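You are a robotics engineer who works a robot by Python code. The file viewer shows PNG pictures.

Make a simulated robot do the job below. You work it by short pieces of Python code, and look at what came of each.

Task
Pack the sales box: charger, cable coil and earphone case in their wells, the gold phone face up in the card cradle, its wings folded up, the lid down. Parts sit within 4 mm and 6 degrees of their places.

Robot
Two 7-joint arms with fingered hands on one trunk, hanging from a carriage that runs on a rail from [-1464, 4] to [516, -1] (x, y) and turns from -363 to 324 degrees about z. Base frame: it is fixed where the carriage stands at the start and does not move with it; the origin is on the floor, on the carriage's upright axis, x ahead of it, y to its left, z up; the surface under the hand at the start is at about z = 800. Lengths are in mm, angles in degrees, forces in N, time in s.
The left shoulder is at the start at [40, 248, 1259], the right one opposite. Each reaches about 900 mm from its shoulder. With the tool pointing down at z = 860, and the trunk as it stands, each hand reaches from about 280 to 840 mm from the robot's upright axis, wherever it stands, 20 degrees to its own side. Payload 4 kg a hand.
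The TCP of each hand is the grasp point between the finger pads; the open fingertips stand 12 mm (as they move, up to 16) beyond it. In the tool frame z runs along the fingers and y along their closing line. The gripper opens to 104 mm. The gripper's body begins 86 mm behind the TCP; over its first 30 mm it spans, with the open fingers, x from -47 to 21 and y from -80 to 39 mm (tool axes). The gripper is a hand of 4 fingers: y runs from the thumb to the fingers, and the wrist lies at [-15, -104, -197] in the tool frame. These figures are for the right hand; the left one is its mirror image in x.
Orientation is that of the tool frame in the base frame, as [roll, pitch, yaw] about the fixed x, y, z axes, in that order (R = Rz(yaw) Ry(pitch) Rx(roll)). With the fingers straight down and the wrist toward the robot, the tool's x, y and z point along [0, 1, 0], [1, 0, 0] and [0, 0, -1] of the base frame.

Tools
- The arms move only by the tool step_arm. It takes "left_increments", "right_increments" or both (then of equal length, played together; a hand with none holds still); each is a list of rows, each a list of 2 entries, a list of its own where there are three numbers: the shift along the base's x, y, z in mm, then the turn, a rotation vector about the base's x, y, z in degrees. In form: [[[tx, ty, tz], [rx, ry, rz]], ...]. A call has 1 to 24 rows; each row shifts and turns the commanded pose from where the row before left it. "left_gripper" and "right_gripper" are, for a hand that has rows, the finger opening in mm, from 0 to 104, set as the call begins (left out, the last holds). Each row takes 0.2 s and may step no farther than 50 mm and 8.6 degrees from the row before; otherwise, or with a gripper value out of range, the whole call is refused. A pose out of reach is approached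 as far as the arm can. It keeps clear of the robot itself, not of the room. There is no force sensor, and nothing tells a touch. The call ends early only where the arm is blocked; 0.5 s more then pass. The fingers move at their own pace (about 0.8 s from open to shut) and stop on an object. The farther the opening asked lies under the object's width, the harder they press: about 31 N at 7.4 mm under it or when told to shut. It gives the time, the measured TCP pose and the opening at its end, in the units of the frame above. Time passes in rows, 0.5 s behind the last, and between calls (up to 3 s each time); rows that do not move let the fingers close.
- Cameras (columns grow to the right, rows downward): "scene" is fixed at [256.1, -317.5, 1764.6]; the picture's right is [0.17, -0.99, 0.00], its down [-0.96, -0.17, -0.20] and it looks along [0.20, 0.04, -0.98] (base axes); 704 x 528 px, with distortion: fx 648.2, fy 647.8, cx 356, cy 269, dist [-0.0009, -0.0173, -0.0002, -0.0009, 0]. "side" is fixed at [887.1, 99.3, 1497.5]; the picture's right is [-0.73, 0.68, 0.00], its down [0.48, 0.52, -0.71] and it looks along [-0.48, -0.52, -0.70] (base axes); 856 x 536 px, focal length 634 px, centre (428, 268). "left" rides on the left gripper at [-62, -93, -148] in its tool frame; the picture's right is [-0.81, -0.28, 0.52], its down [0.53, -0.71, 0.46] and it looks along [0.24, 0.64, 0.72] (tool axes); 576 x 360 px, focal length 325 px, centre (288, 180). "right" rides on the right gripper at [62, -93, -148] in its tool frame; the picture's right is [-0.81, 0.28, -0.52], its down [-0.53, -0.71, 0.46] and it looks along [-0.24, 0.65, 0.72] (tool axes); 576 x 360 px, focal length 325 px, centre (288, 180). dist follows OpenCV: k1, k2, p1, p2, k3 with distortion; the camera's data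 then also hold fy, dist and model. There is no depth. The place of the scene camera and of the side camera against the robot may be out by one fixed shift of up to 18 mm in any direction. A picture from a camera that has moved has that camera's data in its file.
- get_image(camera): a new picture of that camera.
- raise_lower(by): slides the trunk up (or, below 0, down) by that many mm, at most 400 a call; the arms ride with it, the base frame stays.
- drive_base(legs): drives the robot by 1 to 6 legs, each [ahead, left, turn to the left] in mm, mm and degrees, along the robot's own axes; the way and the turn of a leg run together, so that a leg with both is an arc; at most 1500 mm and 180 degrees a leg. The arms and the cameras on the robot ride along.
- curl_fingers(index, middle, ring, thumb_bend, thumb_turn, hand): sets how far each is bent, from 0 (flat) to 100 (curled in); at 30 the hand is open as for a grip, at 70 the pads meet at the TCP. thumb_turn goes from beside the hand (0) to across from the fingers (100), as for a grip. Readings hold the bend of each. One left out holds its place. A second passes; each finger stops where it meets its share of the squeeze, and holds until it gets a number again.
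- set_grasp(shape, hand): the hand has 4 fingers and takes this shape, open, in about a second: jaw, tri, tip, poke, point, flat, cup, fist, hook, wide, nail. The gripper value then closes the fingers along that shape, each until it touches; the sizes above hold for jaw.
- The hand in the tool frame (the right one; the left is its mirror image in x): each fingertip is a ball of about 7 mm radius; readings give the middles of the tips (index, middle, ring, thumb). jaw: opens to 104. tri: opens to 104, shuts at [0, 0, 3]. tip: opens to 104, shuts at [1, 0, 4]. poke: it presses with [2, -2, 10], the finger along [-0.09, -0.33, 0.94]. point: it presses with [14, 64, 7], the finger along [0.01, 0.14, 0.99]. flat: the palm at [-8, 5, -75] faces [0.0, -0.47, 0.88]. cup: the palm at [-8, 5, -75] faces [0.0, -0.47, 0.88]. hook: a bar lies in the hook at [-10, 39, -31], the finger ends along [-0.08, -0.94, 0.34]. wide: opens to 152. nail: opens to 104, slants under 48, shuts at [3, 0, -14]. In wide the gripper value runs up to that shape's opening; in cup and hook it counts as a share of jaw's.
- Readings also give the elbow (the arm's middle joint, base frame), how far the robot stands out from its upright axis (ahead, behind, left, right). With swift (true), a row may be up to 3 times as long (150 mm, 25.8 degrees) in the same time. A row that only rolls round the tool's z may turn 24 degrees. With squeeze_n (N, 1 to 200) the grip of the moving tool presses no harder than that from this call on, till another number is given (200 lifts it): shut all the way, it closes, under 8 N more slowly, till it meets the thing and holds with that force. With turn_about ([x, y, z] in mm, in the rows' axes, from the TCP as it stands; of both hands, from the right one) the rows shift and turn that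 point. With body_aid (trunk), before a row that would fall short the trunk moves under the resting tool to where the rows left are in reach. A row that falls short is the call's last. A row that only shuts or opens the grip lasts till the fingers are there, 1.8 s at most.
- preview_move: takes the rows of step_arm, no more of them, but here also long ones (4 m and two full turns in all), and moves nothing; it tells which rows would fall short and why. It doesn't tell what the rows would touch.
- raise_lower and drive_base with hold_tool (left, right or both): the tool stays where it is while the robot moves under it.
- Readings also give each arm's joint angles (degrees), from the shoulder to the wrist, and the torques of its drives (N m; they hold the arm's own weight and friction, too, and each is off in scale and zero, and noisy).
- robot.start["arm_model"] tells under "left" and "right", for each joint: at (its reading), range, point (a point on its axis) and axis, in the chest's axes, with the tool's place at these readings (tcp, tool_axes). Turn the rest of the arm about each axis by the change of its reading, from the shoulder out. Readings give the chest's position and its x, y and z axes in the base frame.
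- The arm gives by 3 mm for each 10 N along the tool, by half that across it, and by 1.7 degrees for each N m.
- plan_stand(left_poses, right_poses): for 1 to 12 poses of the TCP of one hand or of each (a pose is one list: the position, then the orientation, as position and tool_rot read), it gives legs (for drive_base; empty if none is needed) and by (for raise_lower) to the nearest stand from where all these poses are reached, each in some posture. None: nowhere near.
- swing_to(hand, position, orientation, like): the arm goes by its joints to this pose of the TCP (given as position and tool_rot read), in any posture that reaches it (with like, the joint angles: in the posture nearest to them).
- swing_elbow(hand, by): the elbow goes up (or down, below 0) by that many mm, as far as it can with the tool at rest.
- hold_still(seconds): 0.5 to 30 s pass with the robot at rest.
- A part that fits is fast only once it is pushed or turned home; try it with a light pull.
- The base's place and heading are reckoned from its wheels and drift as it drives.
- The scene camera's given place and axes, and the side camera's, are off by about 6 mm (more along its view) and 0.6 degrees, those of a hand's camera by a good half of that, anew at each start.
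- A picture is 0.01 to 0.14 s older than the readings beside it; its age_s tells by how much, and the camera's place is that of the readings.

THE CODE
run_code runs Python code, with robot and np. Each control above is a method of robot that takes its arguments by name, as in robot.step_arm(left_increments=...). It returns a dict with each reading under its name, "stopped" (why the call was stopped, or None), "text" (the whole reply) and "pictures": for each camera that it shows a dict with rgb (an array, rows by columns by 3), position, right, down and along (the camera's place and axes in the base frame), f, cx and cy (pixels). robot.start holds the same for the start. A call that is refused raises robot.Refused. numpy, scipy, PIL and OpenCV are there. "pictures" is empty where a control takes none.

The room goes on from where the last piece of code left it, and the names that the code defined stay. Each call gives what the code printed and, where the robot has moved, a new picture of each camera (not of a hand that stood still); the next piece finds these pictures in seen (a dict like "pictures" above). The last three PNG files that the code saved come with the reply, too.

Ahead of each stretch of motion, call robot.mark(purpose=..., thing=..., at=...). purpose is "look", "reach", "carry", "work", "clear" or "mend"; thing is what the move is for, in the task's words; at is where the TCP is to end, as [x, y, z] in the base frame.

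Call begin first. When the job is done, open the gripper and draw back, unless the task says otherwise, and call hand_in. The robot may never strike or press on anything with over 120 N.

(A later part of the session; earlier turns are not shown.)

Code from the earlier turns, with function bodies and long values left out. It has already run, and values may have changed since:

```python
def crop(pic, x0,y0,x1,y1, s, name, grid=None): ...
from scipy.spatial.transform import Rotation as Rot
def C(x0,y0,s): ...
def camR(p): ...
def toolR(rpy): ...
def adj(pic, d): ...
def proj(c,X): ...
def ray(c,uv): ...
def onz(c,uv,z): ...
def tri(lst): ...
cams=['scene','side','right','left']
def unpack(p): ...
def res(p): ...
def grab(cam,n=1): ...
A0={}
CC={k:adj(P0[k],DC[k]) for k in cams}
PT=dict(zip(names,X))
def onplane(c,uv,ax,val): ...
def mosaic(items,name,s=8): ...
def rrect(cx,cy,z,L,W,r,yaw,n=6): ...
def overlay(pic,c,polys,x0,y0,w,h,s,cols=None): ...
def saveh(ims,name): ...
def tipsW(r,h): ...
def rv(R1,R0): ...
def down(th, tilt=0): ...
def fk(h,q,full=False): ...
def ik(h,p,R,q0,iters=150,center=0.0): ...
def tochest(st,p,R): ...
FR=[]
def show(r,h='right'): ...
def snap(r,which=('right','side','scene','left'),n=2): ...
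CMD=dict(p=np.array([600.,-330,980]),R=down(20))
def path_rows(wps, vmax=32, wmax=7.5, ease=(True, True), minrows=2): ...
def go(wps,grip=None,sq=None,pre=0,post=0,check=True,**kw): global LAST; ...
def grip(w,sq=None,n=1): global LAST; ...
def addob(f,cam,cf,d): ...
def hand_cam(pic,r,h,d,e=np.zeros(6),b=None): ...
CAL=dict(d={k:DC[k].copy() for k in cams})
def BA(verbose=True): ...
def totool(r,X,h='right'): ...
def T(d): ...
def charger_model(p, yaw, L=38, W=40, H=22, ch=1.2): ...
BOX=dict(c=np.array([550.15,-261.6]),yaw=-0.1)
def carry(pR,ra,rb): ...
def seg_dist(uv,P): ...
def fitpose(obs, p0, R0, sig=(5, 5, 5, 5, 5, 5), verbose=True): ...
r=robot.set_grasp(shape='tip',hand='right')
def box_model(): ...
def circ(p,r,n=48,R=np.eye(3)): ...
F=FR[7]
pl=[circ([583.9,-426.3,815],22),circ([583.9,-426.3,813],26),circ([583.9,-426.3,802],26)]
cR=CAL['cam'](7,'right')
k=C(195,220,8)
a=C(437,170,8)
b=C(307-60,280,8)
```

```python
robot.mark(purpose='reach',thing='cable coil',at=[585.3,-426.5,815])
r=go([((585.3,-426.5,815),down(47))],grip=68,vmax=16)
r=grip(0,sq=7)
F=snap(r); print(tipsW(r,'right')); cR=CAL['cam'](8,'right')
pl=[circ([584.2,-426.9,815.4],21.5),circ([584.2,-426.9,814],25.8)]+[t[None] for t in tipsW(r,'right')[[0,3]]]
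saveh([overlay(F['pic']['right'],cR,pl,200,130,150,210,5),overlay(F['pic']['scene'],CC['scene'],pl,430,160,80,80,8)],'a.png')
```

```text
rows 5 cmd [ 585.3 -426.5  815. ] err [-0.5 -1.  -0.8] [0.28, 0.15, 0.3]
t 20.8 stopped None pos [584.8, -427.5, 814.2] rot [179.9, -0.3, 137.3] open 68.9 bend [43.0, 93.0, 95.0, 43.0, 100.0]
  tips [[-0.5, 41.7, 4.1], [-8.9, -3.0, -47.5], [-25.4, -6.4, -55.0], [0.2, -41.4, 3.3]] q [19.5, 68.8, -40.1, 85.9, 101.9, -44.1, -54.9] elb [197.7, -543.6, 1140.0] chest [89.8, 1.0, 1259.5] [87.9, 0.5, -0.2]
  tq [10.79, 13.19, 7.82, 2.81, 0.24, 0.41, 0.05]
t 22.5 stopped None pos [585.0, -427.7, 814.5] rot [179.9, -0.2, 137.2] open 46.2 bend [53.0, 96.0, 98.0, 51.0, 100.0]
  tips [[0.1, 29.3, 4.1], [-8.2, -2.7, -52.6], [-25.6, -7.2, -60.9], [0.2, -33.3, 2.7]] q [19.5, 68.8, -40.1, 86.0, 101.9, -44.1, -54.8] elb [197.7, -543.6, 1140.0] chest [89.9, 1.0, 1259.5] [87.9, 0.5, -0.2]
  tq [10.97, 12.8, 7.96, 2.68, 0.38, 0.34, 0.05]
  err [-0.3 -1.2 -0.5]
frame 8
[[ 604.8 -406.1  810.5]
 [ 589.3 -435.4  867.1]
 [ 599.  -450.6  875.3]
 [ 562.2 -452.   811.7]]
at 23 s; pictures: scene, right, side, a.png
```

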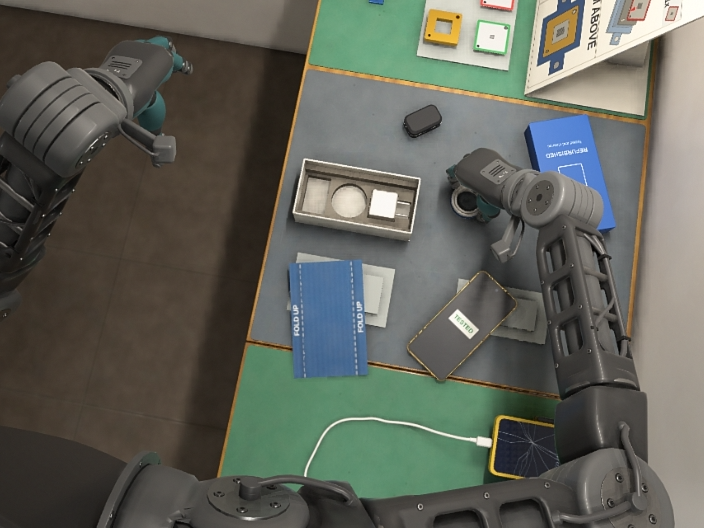

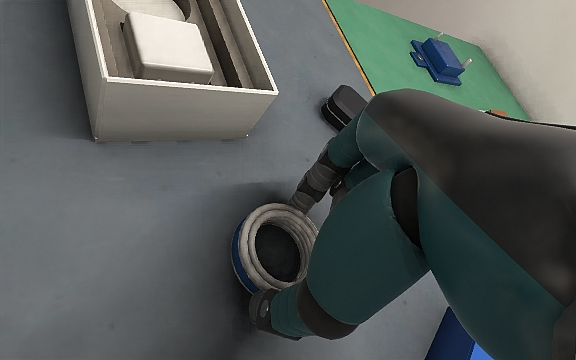

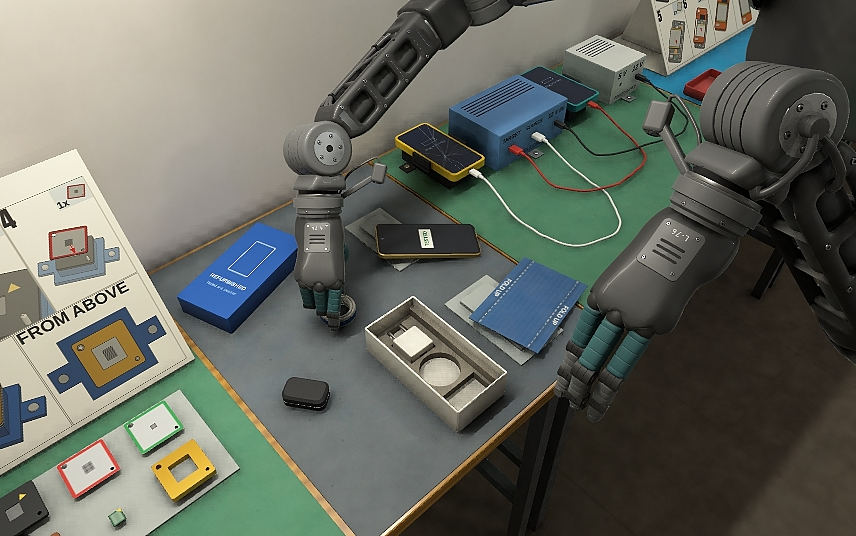

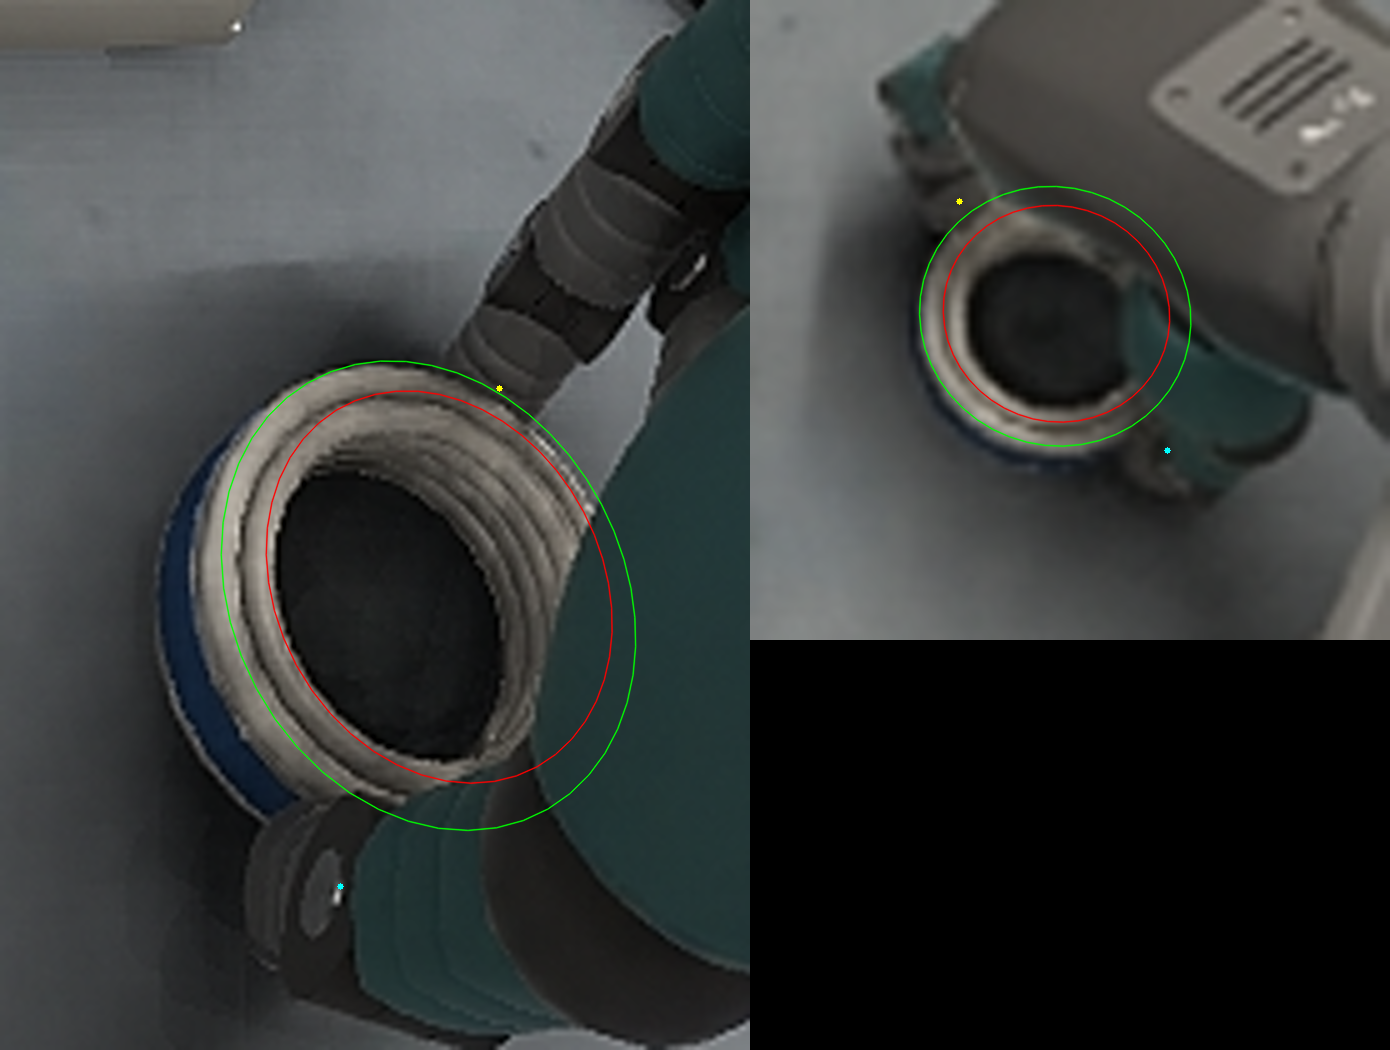

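```python
k=C(200,130,5); ks=C(430-750/8,160,8); G=circ([0,0,0],21.5,200)
obs=[(cR,G,k(*p),.4) for p in [(240,570),(262,470),(330,408),(400,400),(470,420),(540,480),(260,665),(320,745),(380,785)]]+[(CC['scene'],G,ks(*p),.4) for p in[(948,320),(985,405),(1055,430),(975,245)]]
rp8,rR8=fitpose(obs,np.array([582,-426.9,815.4]),np.eye(3),sig=(5,5,1,2,2,.1))
off=totool(FR[8]['r'],rp8); print('in tool',off)
tgt=np.array([550.3,-248.7,0])-down(47)@off; print(tgt)
robot.mark(purpose='carry',thing='cable coil',at=[tgt[0],tgt[1],828])
r=go([((584,-422,855),down(47)),((575,-375,885),down(47)),((556,-280,885),down(47)),((tgt[0],tgt[1],866),down(47)),((tgt[0],tgt[1],848),down(47))])
F=snap(r); cR=CAL['cam'](9,'right')
rp,rR=carry((rp8,rR8),FR[8]['r'],r); print(rp)
pl=box_model()+[circ(rp,21.5,R=rR)]
saveh([overlay(F['pic']['right'],cR,pl,100,40,280,320,4)],'a.png')
saveh([overlay(F['pic']['scene'],CC['scene'],pl,305,155,90,80,8),overlay(F['pic']['side'],CC['side'],pl,400,315,90,80,8)],'b.png')
```

```text
pose [581.2, -427.33, 815.04] [0.83, -0.75, -0.01] sd [0.5, 0.22, 0.81, 1.0, 0.79, 0.1] rms 1.08
in tool [ 3.  -2.3 -0.5]
[ 554.1 -249.1   -0.5]
rows 10 cmd [ 554.1 -249.1  848. ] err [ 0.3  1.  -0.8] [0.28, 0.15, 0.2]
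t 25.0 stopped None pos [554.4, -248.1, 847.2] rot [179.9, -0.3, 137.2] open 45.8 bend [53.0, 100.0, 100.0, 51.0, 100.0]
  tips [[0.1, 29.3, 4.1], [-9.1, -2.0, -59.0], [-24.5, -4.6, -65.4], [0.2, -33.3, 2.7]] q [21.9, 64.3, -45.6, 111.4, 67.2, -44.0, -12.1] elb [210.8, -533.9, 1119.2] chest [89.8, 1.1, 1259.5] [87.9, 0.6, -0.2]
  tq [10.49, 9.71, 7.83, 4.6, 0.05, 0.68, 0.06]
frame 9
[ 550.6 -247.7  847.7]
at 25 s; pictures: scene, right, side, a.png, b.png
```

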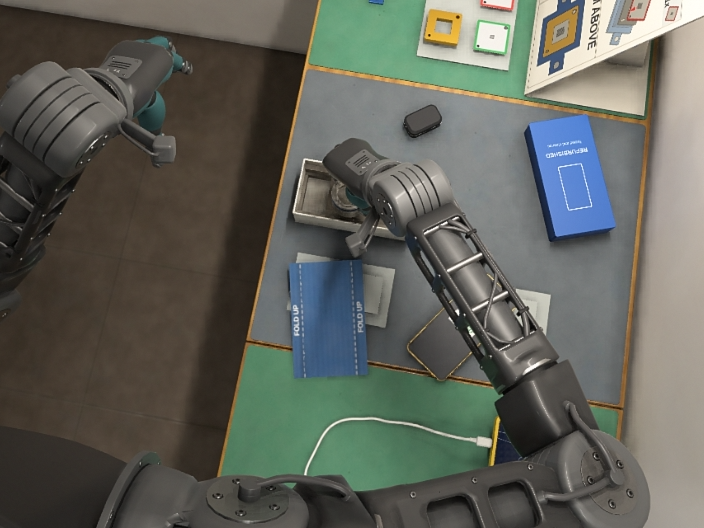

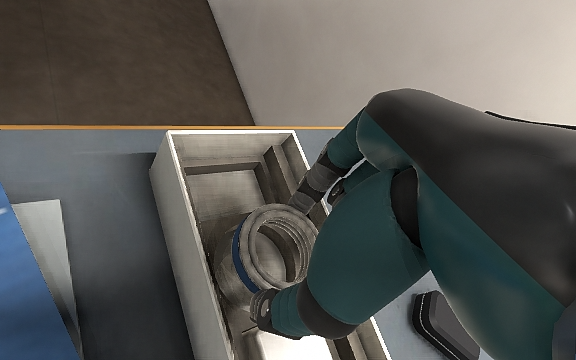

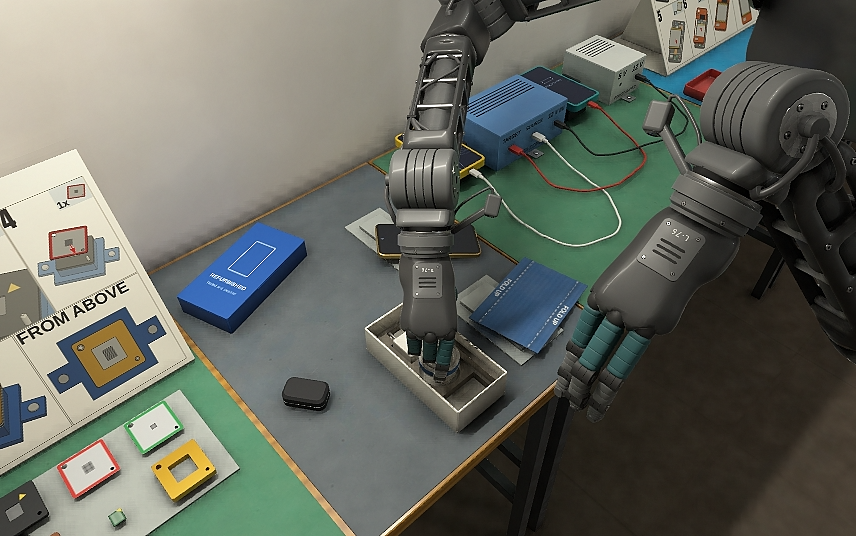

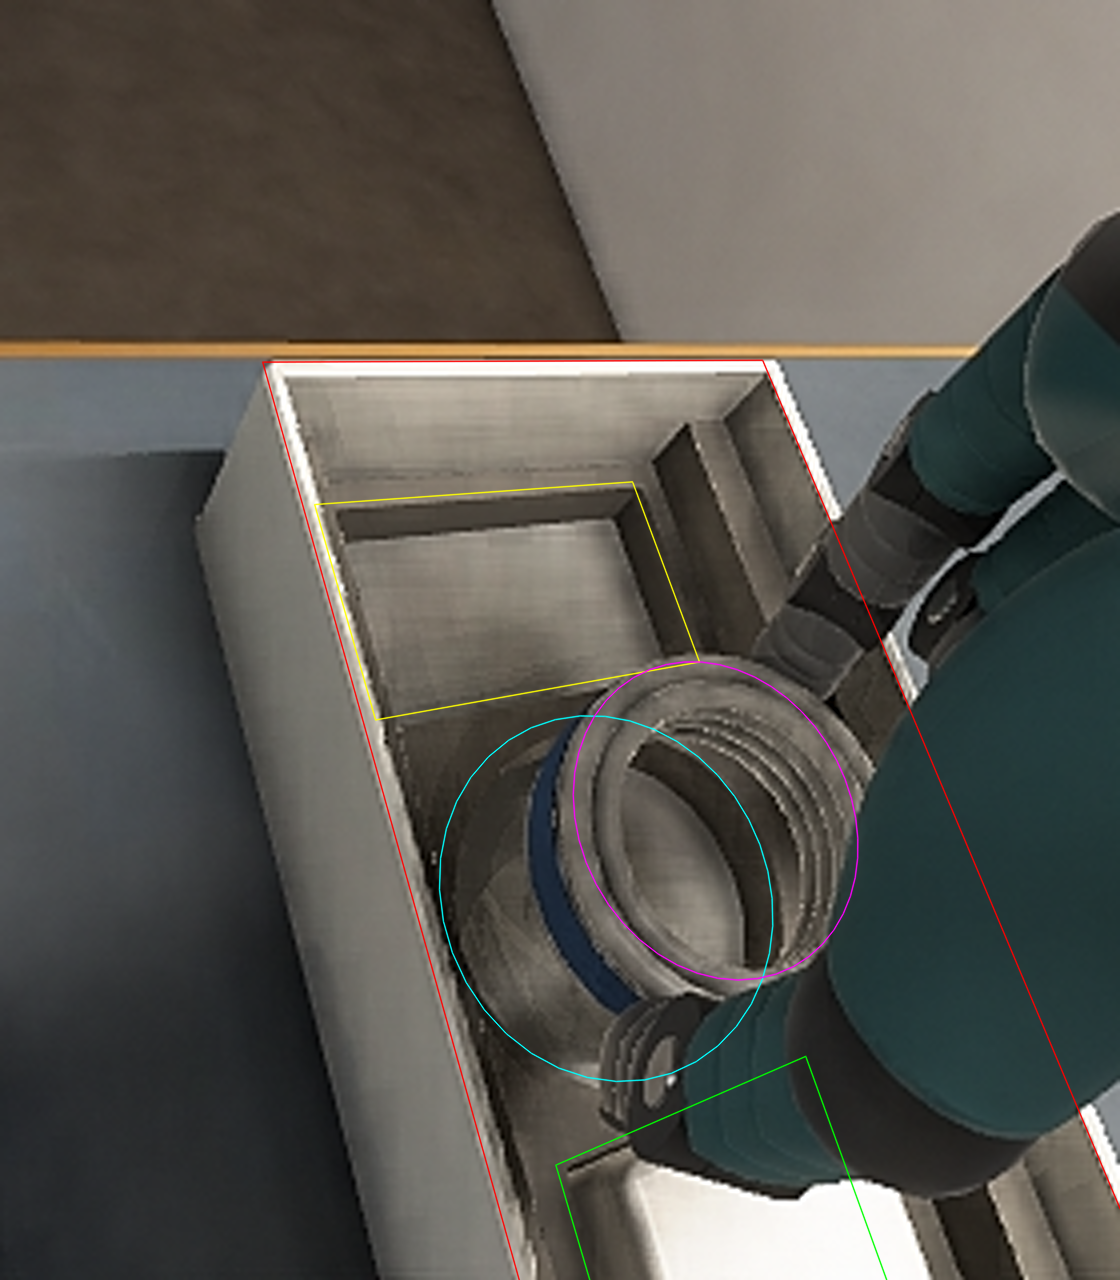

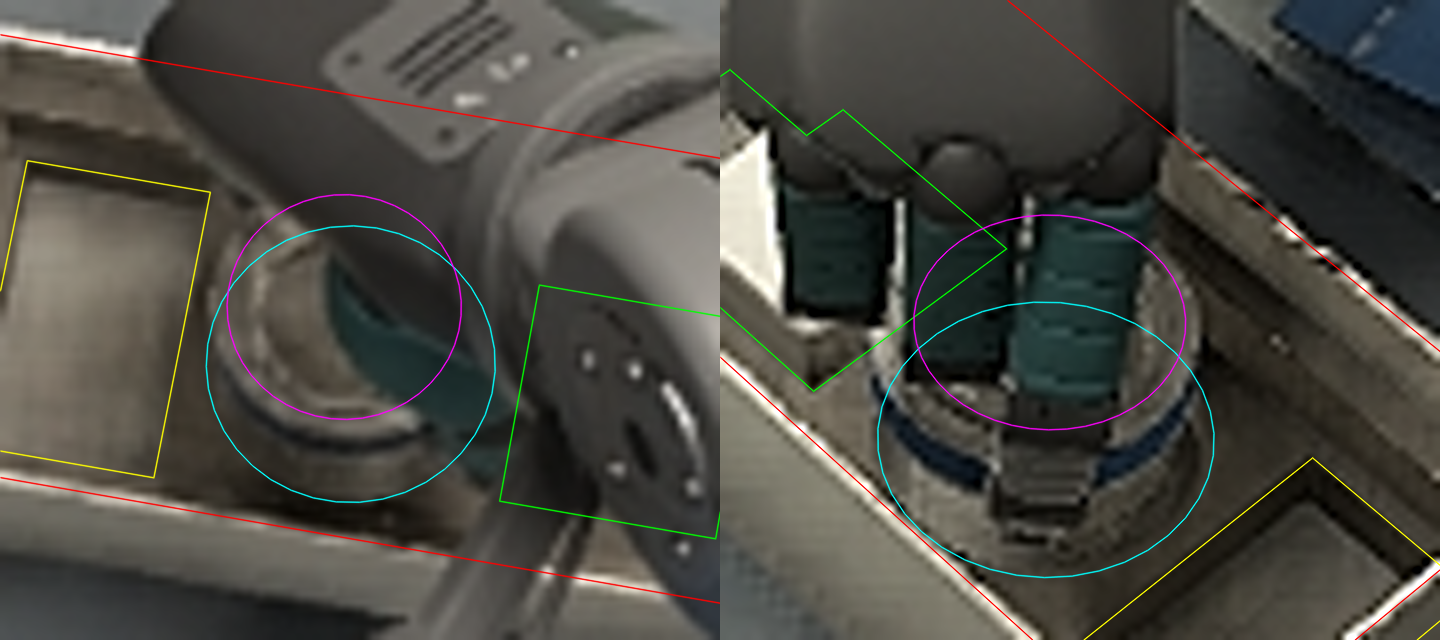

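```python
addob(9,'right',C(100,40,4),dict(boxNL=(273,369),boxFL=(770,368),E2=(636,486),botNL=(198,520),W6=(566,1172)))
BA(False); print(CAL['E'][(9,'right')].round(2).tolist(), CAL['d']['right'].round(2).tolist())
cR=CAL['cam'](9,'right')
def enh(pic,g=0.6):
    p=dict(pic); p['rgb']=(255*(pic['rgb']/255.)**g).astype(np.uint8); return p
saveh([overlay(enh(F['pic']['right']),cR,[],220,195,110,110,9),overlay(enh(FR[8]['pic']['right']),cR,[],220,195,110,110,7)],'a.png')
```

```text
[-0.62, 0.79, 0.29, 0.01, -0.03, 0.02] [-0.97, -1.23, 8.06, -0.21, -0.11, 0.14]
at 25 s; pictures: a.png
```

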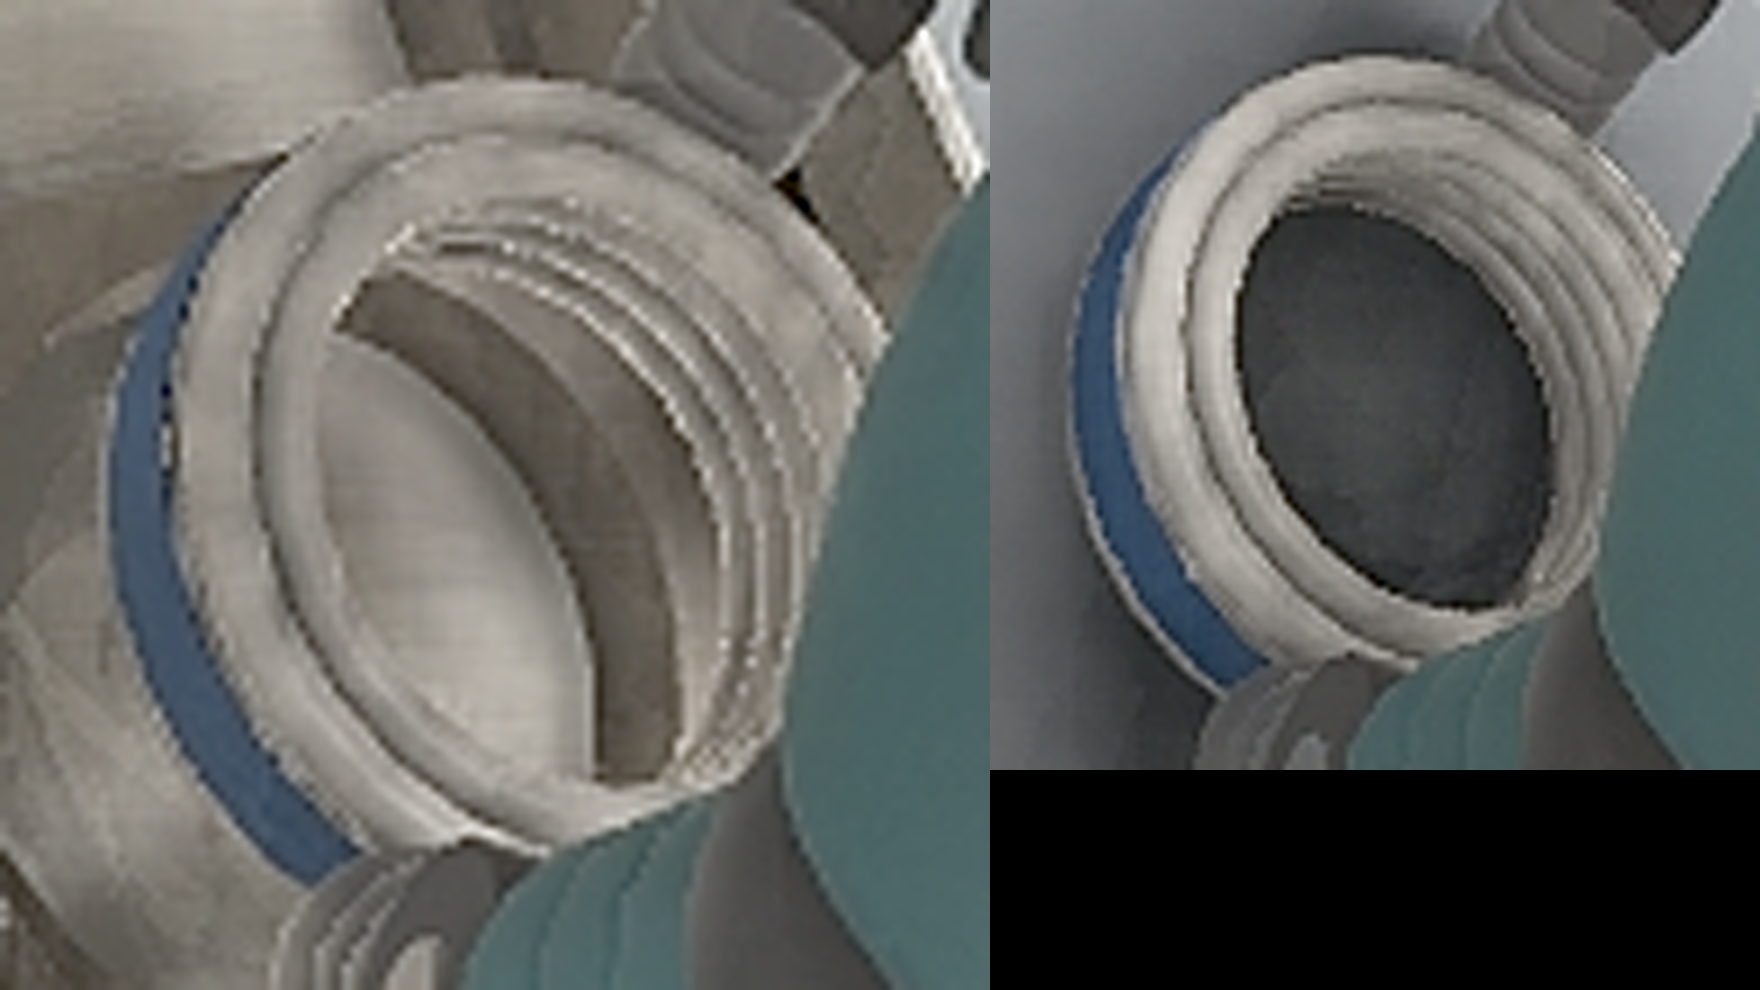

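```python
for i,Fi in enumerate(FR):
    p=Fi['pic']['right']; Rt=toolR(Fi['r']['right_tool_rot'])
    q=Fi['r']['right_joint angles']; P,Rf=fk('right',q)
    print(i,totool(Fi['r'],p['position']).round(2).tolist(),Rot.from_matrix(Rt.T@camR(p)).as_euler('xyz',degrees=True).round(2).tolist(),'fk-read',(P+Fi['r']['chest position']-np.array(Fi['r']['right_position'])).round(1).tolist(), CAL['E'].get((i,'right'),np.zeros(3))[:3].round(1).tolist())
rr=robot.get_image(camera='right'); print({k:v for k,v in rr.items() if k!='pictures'}); print(rr['pictures']['right']['position'],F['pic']['right']['position'])
```

```text
0 [62.05, -93.51, -148.18] [32.13, 31.27, 161.15] fk-read [-0.4, 0.6, -0.9] [0.1, -0.1, -0.3]
1 [61.86, -93.51, -148.98] [32.11, 31.38, 161.01] fk-read [-1.5, 0.8, 1.5] [0.2, 0.4, 0.0]
2 [61.4, -93.21, -149.14] [32.23, 31.14, 161.38] fk-read [0.9, -0.8, -0.9] [-0.0, -0.6, 0.1]
3 [61.56, -92.52, -148.14] [32.26, 31.2, 161.43] fk-read [1.4, 1.1, -1.2] [0.0, 0.3, 0.4]
4 [63.2, -93.98, -147.95] [32.1, 31.32, 161.21] fk-read [0.7, -0.5, -1.3] [0.0, 0.0, 0.0]
5 [61.94, -92.08, -149.47] [32.15, 31.07, 161.18] fk-read [0.9, 0.6, -0.5] [0.7, 0.0, -0.3]
6 [62.98, -93.2, -149.52] [32.02, 31.21, 161.27] fk-read [0.7, -0.6, -0.1] [0.0, 0.0, 0.0]
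7 [61.29, -91.31, -149.25] [31.98, 31.12, 161.09] fk-read [1.4, 0.4, 0.2] [-0.3, -0.7, -0.2]
8 [63.66, -92.42, -149.14] [31.93, 31.14, 161.1] fk-read [-0.4, 2.2, 0.5] [0.0, 0.0, 0.0]
9 [60.64, -93.61, -148.65] [32.05, 31.25, 161.2] fk-read [-0.3, -0.2, 0.3] [-0.6, 0.8, 0.3]
{'stopped': None, 'text': 'taken', 'taken': ''}
[ 446.7 -276.3  996. ] [ 446.7 -276.3  996. ]
at 25 s; pictures: none, as the robot has not moved
```

```python
HEp=np.mean([totool(Fi['r'],Fi['pic']['right']['position']) for Fi in FR],0)
HER=Rot.from_matrix(np.array([toolR(Fi['r']['right_tool_rot']).T@camR(Fi['pic']['right']) for Fi in FR])).mean().as_matrix()
def fuse(Fi):
    if Fi.get('fused'): return
    Fi['r']=dict(Fi['r']); p=Fi['pic']['right']=dict(Fi['pic']['right']); r=Fi['r']
    R1=toolR(r['right_tool_rot']); R2=camR(p)@HER.T; R=Rot.from_matrix(np.array([R1,R2])).mean().as_matrix()
    P=(np.array(r['right_position'])+np.array(p['position'])-R@HEp)/2
    r['right_position']=P; r['right_tool_rot']=Rot.from_matrix(R).as_euler('xyz',degrees=True)
    Rc=R@HER; p['position']=P+R@HEp; p['right'],p['down'],p['along']=Rc.T; Fi['fused']=True
for Fi in FR: fuse(Fi)
_snap=snap
def snap(r,**k):
    F=_snap(r,**k); fuse(F); F['cmd']=(CMD['p'].copy(),CMD['R'].copy()); return F
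def toolpose(f):
    e=CAL['E'].get((f,'right'),np.zeros(6)); r=FR[f]['r']
    return np.array(r['right_position'])+e[:3], Rot.from_rotvec(np.radians(e[3:])).as_matrix()@toolR(r['right_tool_rot'])
BA()
for f,c in [(2,(600,-330,980)),(3,(699.5,-229.3,878)),(5,(550.5,-300.5,856)),(7,(584,-426.3,858)),(9,CMD['p'])]: print(f,toolpose(f)[0]-c)
def boxupd():
    c=np.mean([PT['box'+n] for n in('FL','FR','NL','NR')],0); d=(PT['boxFL']+PT['boxNL']-PT['boxFR']-PT['boxNR'])
    BOX.update(c=c[:2],z=c[2],yaw=float(np.degrees(np.arctan2(d[1],d[0]))-90)); print(BOX)
boxupd()
cR=CAL['cam'](9,'right'); k=C(220,195,9); ks=C(305,155,8); kd=C(400-90,315,8)
G=circ([0,0,0],21.5,200); B=circ([0,0,-10.3],25.7,200)
obs=[(cR,G,k(*p),.4) for p in [(257,420),(275,310),(335,205),(420,148),(520,132),(640,158),(760,232),(840,340),(272,560),(330,690),(420,795),(500,840)]]
obs+=[(CC['scene'],G,ks(*p),.6) for p in[(236,300),(262,378),(335,412)]]
rp,rR=fitpose(obs,np.array([550.6,-247.7,847.7]),np.eye(3),sig=(5,5,1.5,5,5,.1))
print('bottom',rp+rR@[0,0,-15.5],'tool',toolpose(9)[0],'well',box_model()[3][:-1].mean(0))
pl=box_model()+[circ(rp,21.5,R=rR),circ(rp+rR@[0,0,-14],25.5,R=rR)]
saveh([overlay(F['pic']['right'],cR,pl,195,185,130,140,6),overlay(F['pic']['side'],CC['side'],pl,400,315,90,80,8)],'b.png')
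```

```text
{'scene': [-6.06, 1.32, 8.02, -0.06, 0.02, -0.24], 'side': [-1.14, 10.08, -1.4, -0.16, -0.31, 0.23], 'right': [-0.58, -1.09, 8.52, -0.2, -0.11, 0.14], 'left': [-0.44, 1.1, -1.94, -0.04, -0.09, -0.03]} [-0.25, -0.79, 0.06] {'scene': np.float64(-0.04), 'side': np.float64(-0.01), 'right': np.float64(-0.08), 'left': np.float64(-0.05)}
(0, 'left') [-0.06, -0.05, 0.03, 0.0, -0.01, 0.0]
(0, 'right') [0.04, -0.07, -0.53, -0.01, 0.01, 0.03]
(1, 'right') [0.23, 0.32, 0.19, 0.05, -0.02, -0.01]
(2, 'right') [-0.06, -0.43, 0.31, -0.02, 0.03, 0.02]
(3, 'right') [0.23, 0.36, 0.22, 0.0, 0.03, -0.08]
(5, 'right') [0.22, 0.17, -0.16, 0.02, -0.03, -0.04]
(7, 'right') [-0.12, -0.43, -0.19, -0.03, 0.02, 0.02]
(9, 'right') [-0.53, 0.09, 0.13, -0.0, -0.03, 0.02]
0 scene rms 0.23 worst E4 0.7
0 side rms 0.21 worst W3 0.7
0 right rms 0.18 worst W3 0.5
0 left rms 0.24 worst W1 0.5
1 right rms 0.29 worst lidFL 0.9
2 right rms 0.27 worst W3 0.8
3 right rms 0.13 worst boxNL 0.3
5 right rms 0.23 worst W4 0.5
7 right rms 0.21 worst botNR 0.5
9 right rms 0.26 worst E2 0.6
tip 3 right right 0 [ 0.2 -0.9]
tip 3 right right 1 [-1.7 -0.5]
tip 0 side right 0 [-0.1  0.8]
tip 0 side right 3 [-0.5 -0. ]
tip 0 side left 0 [ 1.7 -0.7]
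tip 0 side left 2 [0.1 1.2]
sd W1 [0.5 0.5 1. ]
2 [0.5 0.3 0.6]
3 [-0.1  0.5  1.4]
5 [-0.1  0.8 -1.2]
7 [ 0.6 -0.3  1. ]
9 [ 0.1  0.3 -0.8]
{'c': array([ 550.6, -262. ]), 'yaw': -0.07727973797683774, 'z': np.float64(845.192699648401)}
pose [550.61, -250.42, 849.69] [2.6, -0.84, -0.02] sd [0.86, 0.35, 1.39, 1.26, 0.91, 0.1] rms 0.84
bottom [ 550.8 -249.7  834.2] tool [ 554.2 -248.8  847.2] well [ 550.6 -249.1  815.8]
at 25 s; pictures: b.png
```

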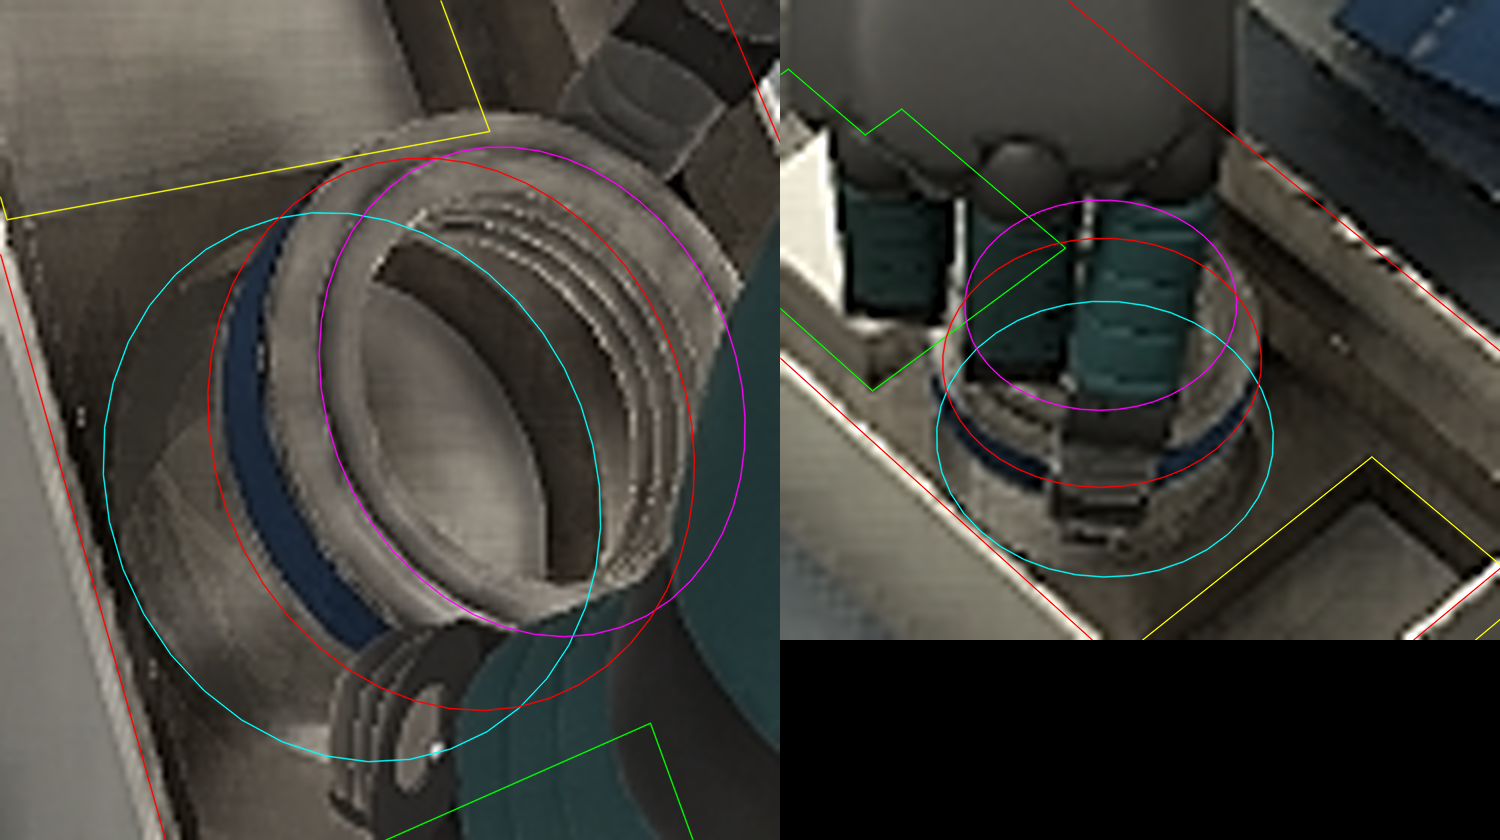

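```python
robot.mark(purpose='carry',thing='cable coil',at=[553.5,-248.7,828])
r=go([((553.5,-248.7,838),down(45.5)),((553.5,-248.7,828),down(45))],vmax=8)
F=snap(r); cR=CAL['cam'](10,'right')
saveh([overlay(enh(F['pic']['right']),cR,[],195,170,140,170,6),overlay(enh(F['pic']['side']),CC['side'],[],400,325,90,80,8)],'b.png')
```

```text
rows 5 cmd [ 553.5 -248.7  828. ] err [0.5 0.5 1.7] [0.14, 0.14, 0.3]
t 26.3 stopped None pos [554.0, -248.2, 829.7] rot [180.0, -0.2, 135.3] open 45.8 bend [53.0, 100.0, 100.0, 51.0, 100.0]
  tips [[0.1, 29.3, 4.1], [-9.1, -2.0, -59.0], [-24.5, -4.6, -65.4], [0.2, -33.3, 2.7]] q [20.4, 63.0, -46.2, 110.1, 63.8, -42.2, -9.7] elb [209.2, -528.9, 1108.8] chest [89.8, 0.9, 1259.5] [87.9, 0.5, -0.2]
  tq [10.32, 8.75, 6.94, 3.68, -0.16, 0.59, -0.02]
frame 10
at 26 s; pictures: scene, right, side, b.png
```

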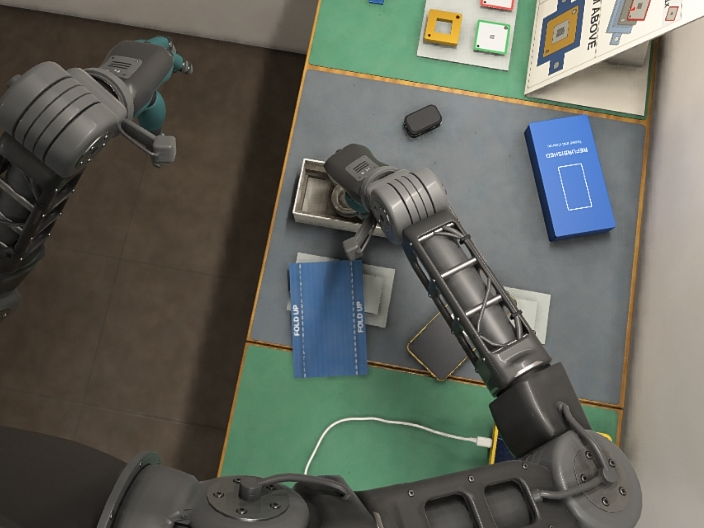

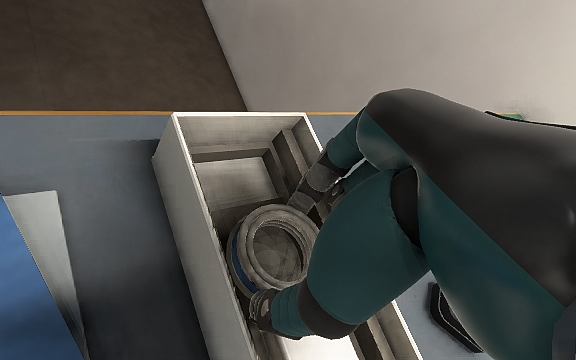

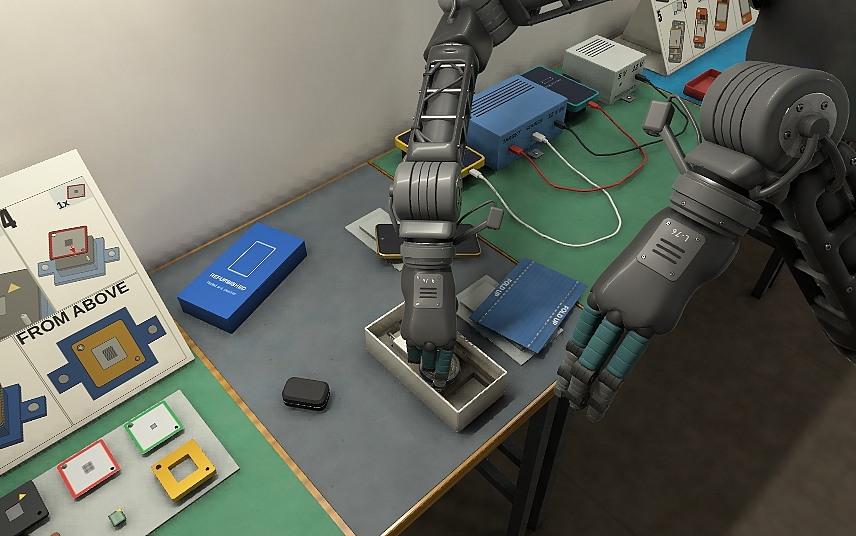

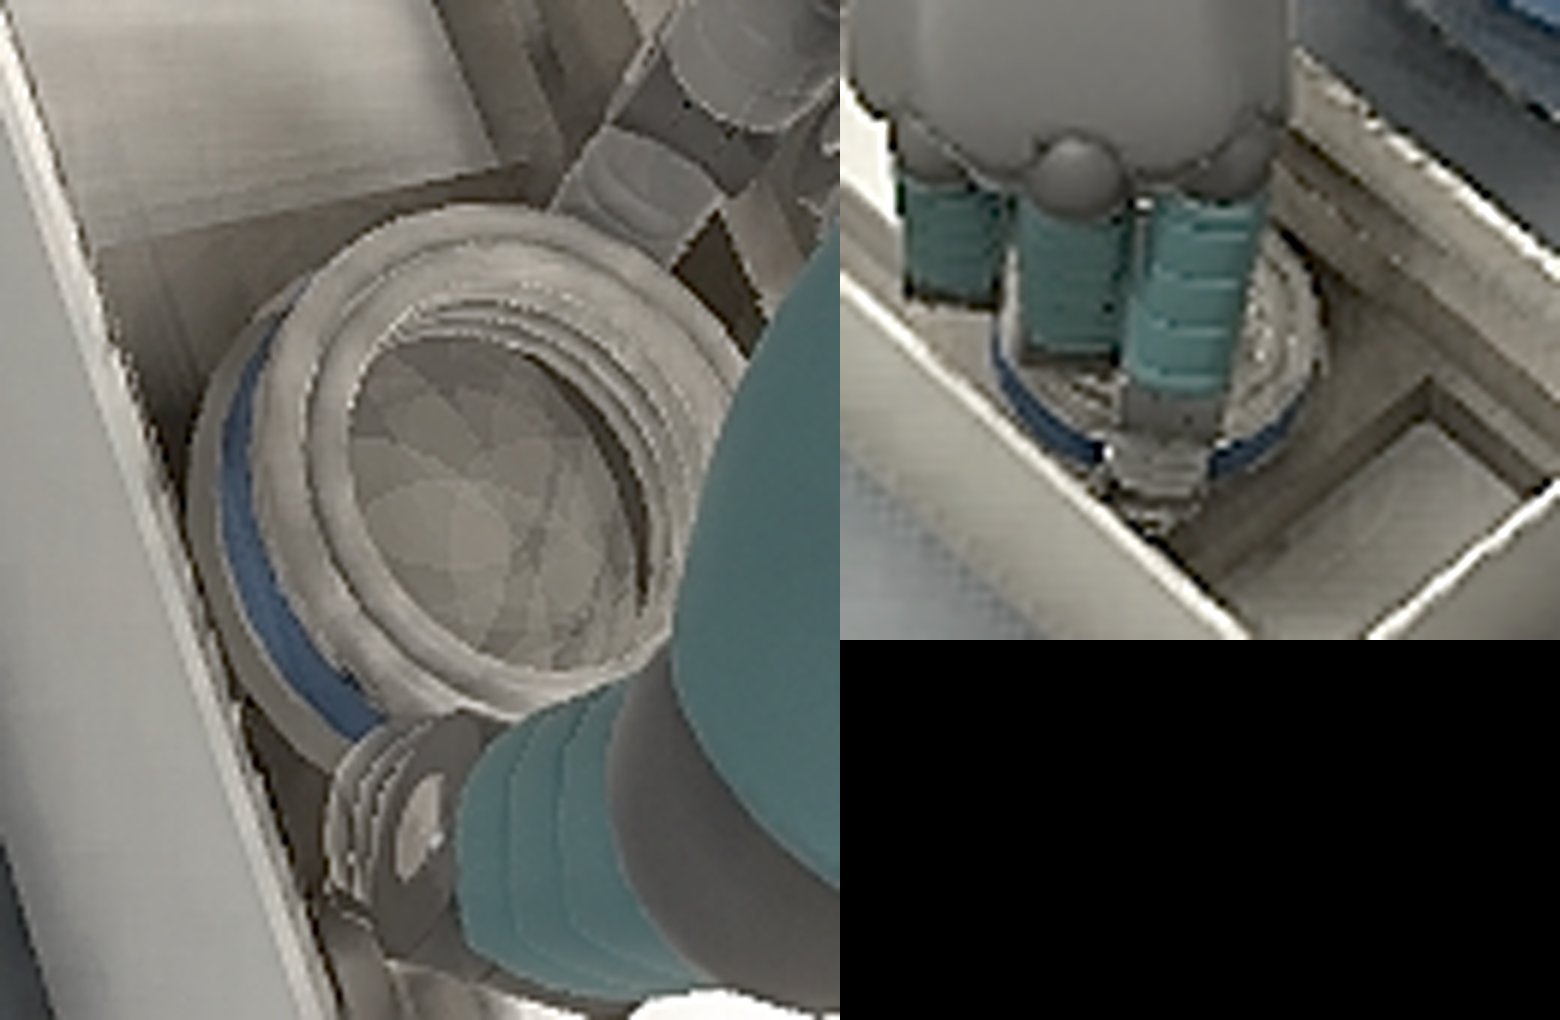

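```python
r=go([((552.1,-247.4,828),down(45))],minrows=1)
F=snap(r); cR=CAL['cam'](11,'right')
saveh([overlay(enh(F['pic']['right']),cR,[],195,170,140,170,6),overlay(enh(F['pic']['side']),CC['side'],[],400,325,90,80,8)],'b.png')
```

```text
rows 2 cmd [ 552.1 -247.4  828. ] err [-0.6 -0.9 -0.3] [0.07, 0.07, 0.3]
t 27.1 stopped None pos [551.5, -248.3, 827.7] rot [180.0, -0.1, 135.3] open 45.8 bend [53.0, 100.0, 100.0, 51.0, 100.0]
  tips [[0.1, 29.3, 4.1], [-9.1, -2.0, -59.0], [-24.5, -4.6, -65.4], [0.2, -33.3, 2.7]] q [20.2, 63.0, -46.2, 110.3, 63.4, -42.1, -9.3] elb [208.1, -528.9, 1111.0] chest [89.8, 0.9, 1259.5] [87.9, 0.5, -0.2]
  tq [10.62, 8.82, 7.2, 4.43, 0.15, 0.7, 0.02]
frame 11
at 27 s; pictures: scene, side, b.png
```

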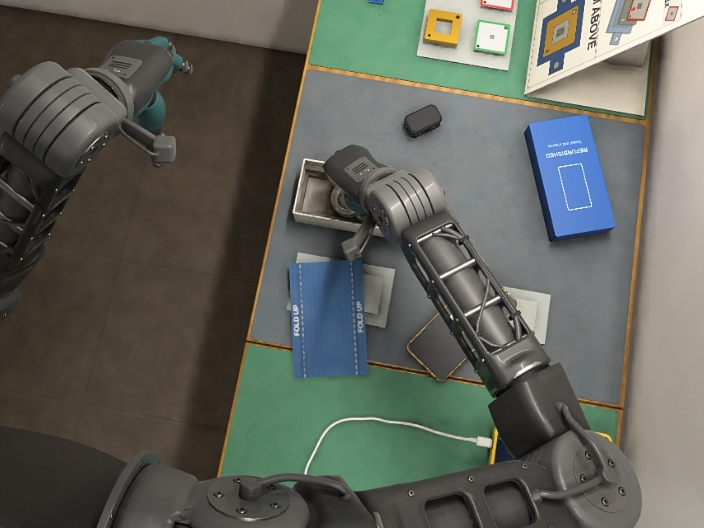

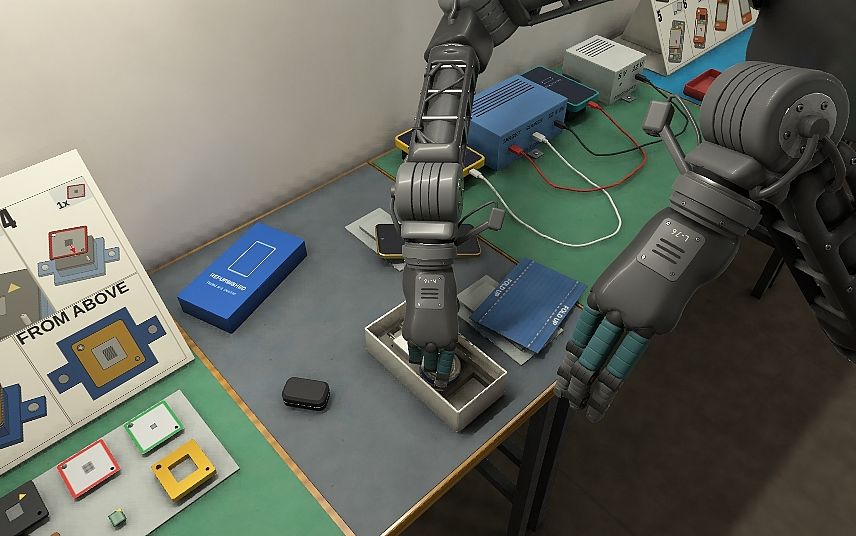

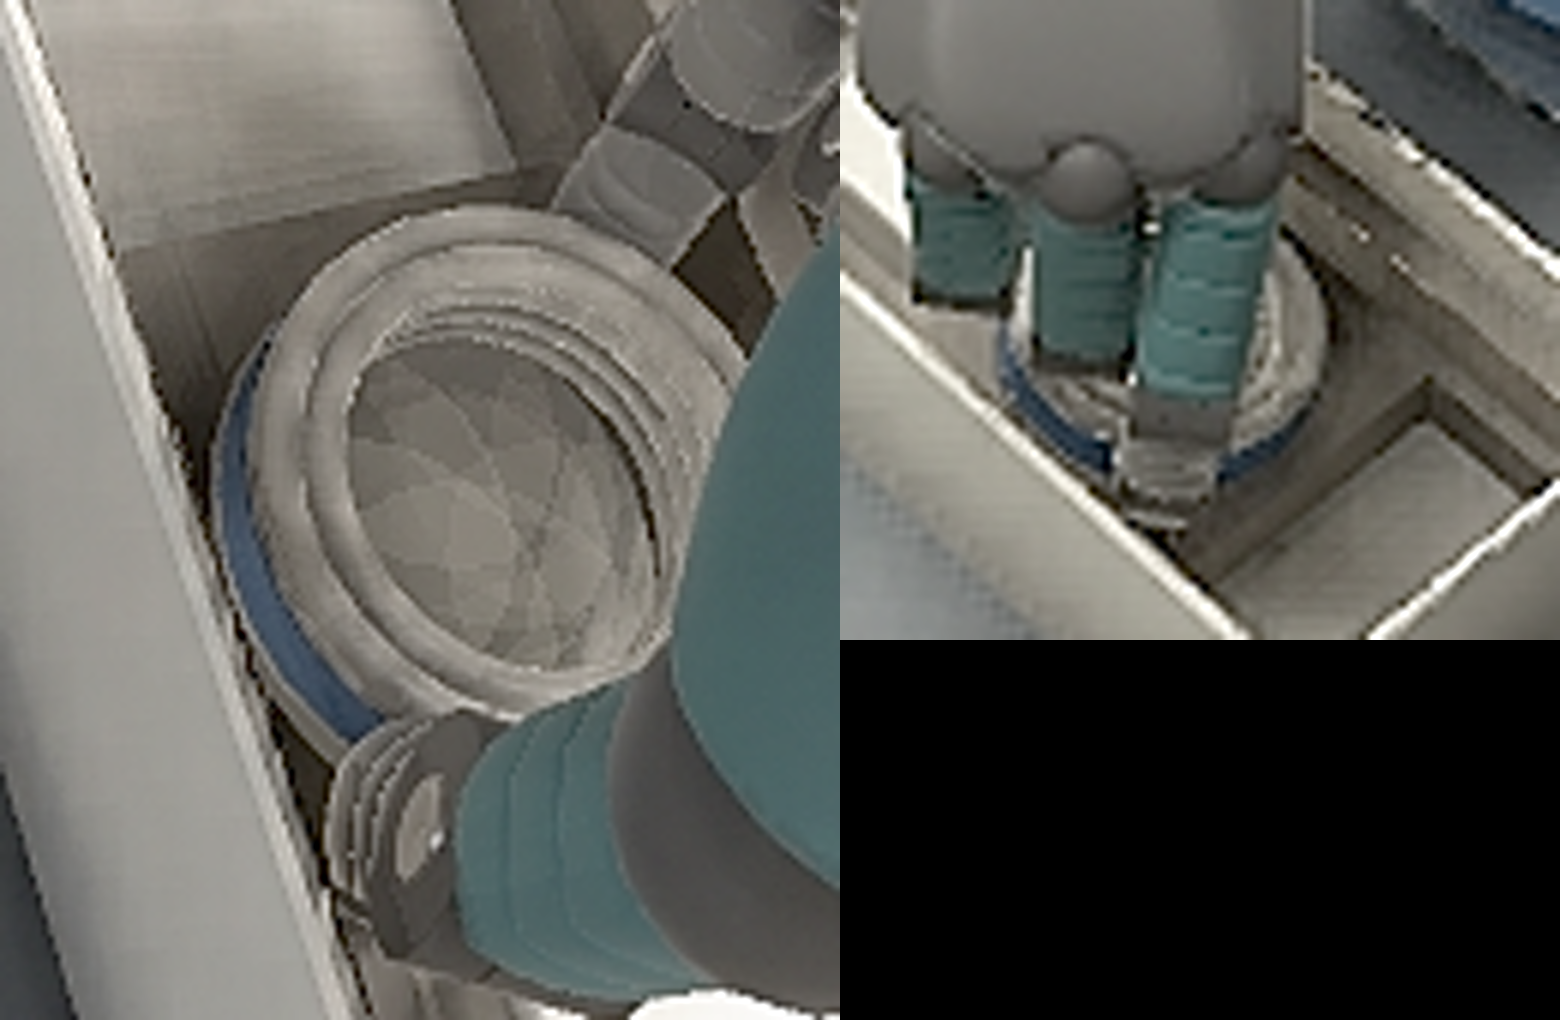

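```python
robot.mark(purpose='clear',thing='cable coil',at=[552.1,-247.4,875])
r=grip(54)
robot.mark(purpose='reach',thing='earphone case',at=[699,-339.3,821])
r=go([((552.1,-247.4,858),down(45)),((568,-258,885),down(44)),((670,-322,882),down(38)),((699,-339.3,858),down(36))])
F=snap(r)
```

```text
t 28.2 stopped None pos [551.6, -248.2, 827.9] rot [180.0, -0.2, 135.3] open 54.0 bend [50.0, 100.0, 100.0, 48.0, 100.0]
  tips [[-0.1, 33.1, 3.8], [-9.1, -2.0, -59.0], [-24.5, -4.6, -65.4], [0.6, -36.9, 3.0]] q [20.2, 63.0, -46.2, 110.3, 63.4, -42.1, -9.3] elb [208.1, -528.9, 1111.0] chest [89.9, 0.9, 1259.5] [87.9, 0.5, -0.2]
  tq [11.02, 8.54, 7.31, 4.53, 0.19, 0.65, 0.01]
  err [-0.5 -0.8 -0.1]
rows 9 cmd [ 699.  -339.3  858. ] err [1.2 0.5 1.5] [0.06, -0.08, 0.4]
t 30.4 stopped None pos [700.2, -338.8, 859.5] rot [179.9, 0.0, 126.4] open 55.4 bend [49.0, 93.0, 95.0, 49.0, 100.0]
  tips [[-0.1, 33.8, 3.9], [-9.4, -4.3, -47.3], [-25.1, -6.9, -55.8], [0.1, -36.5, 2.5]] q [37.3, 51.2, -43.6, 79.7, 75.5, -51.1, -25.5] elb [281.4, -490.4, 1098.5] chest [89.9, 0.8, 1259.7] [87.9, 0.5, -0.2]
  tq [15.59, 8.74, 7.8, 4.2, 0.22, 0.58, 0.06]
frame 12
at 30 s; pictures: scene, right, side
```

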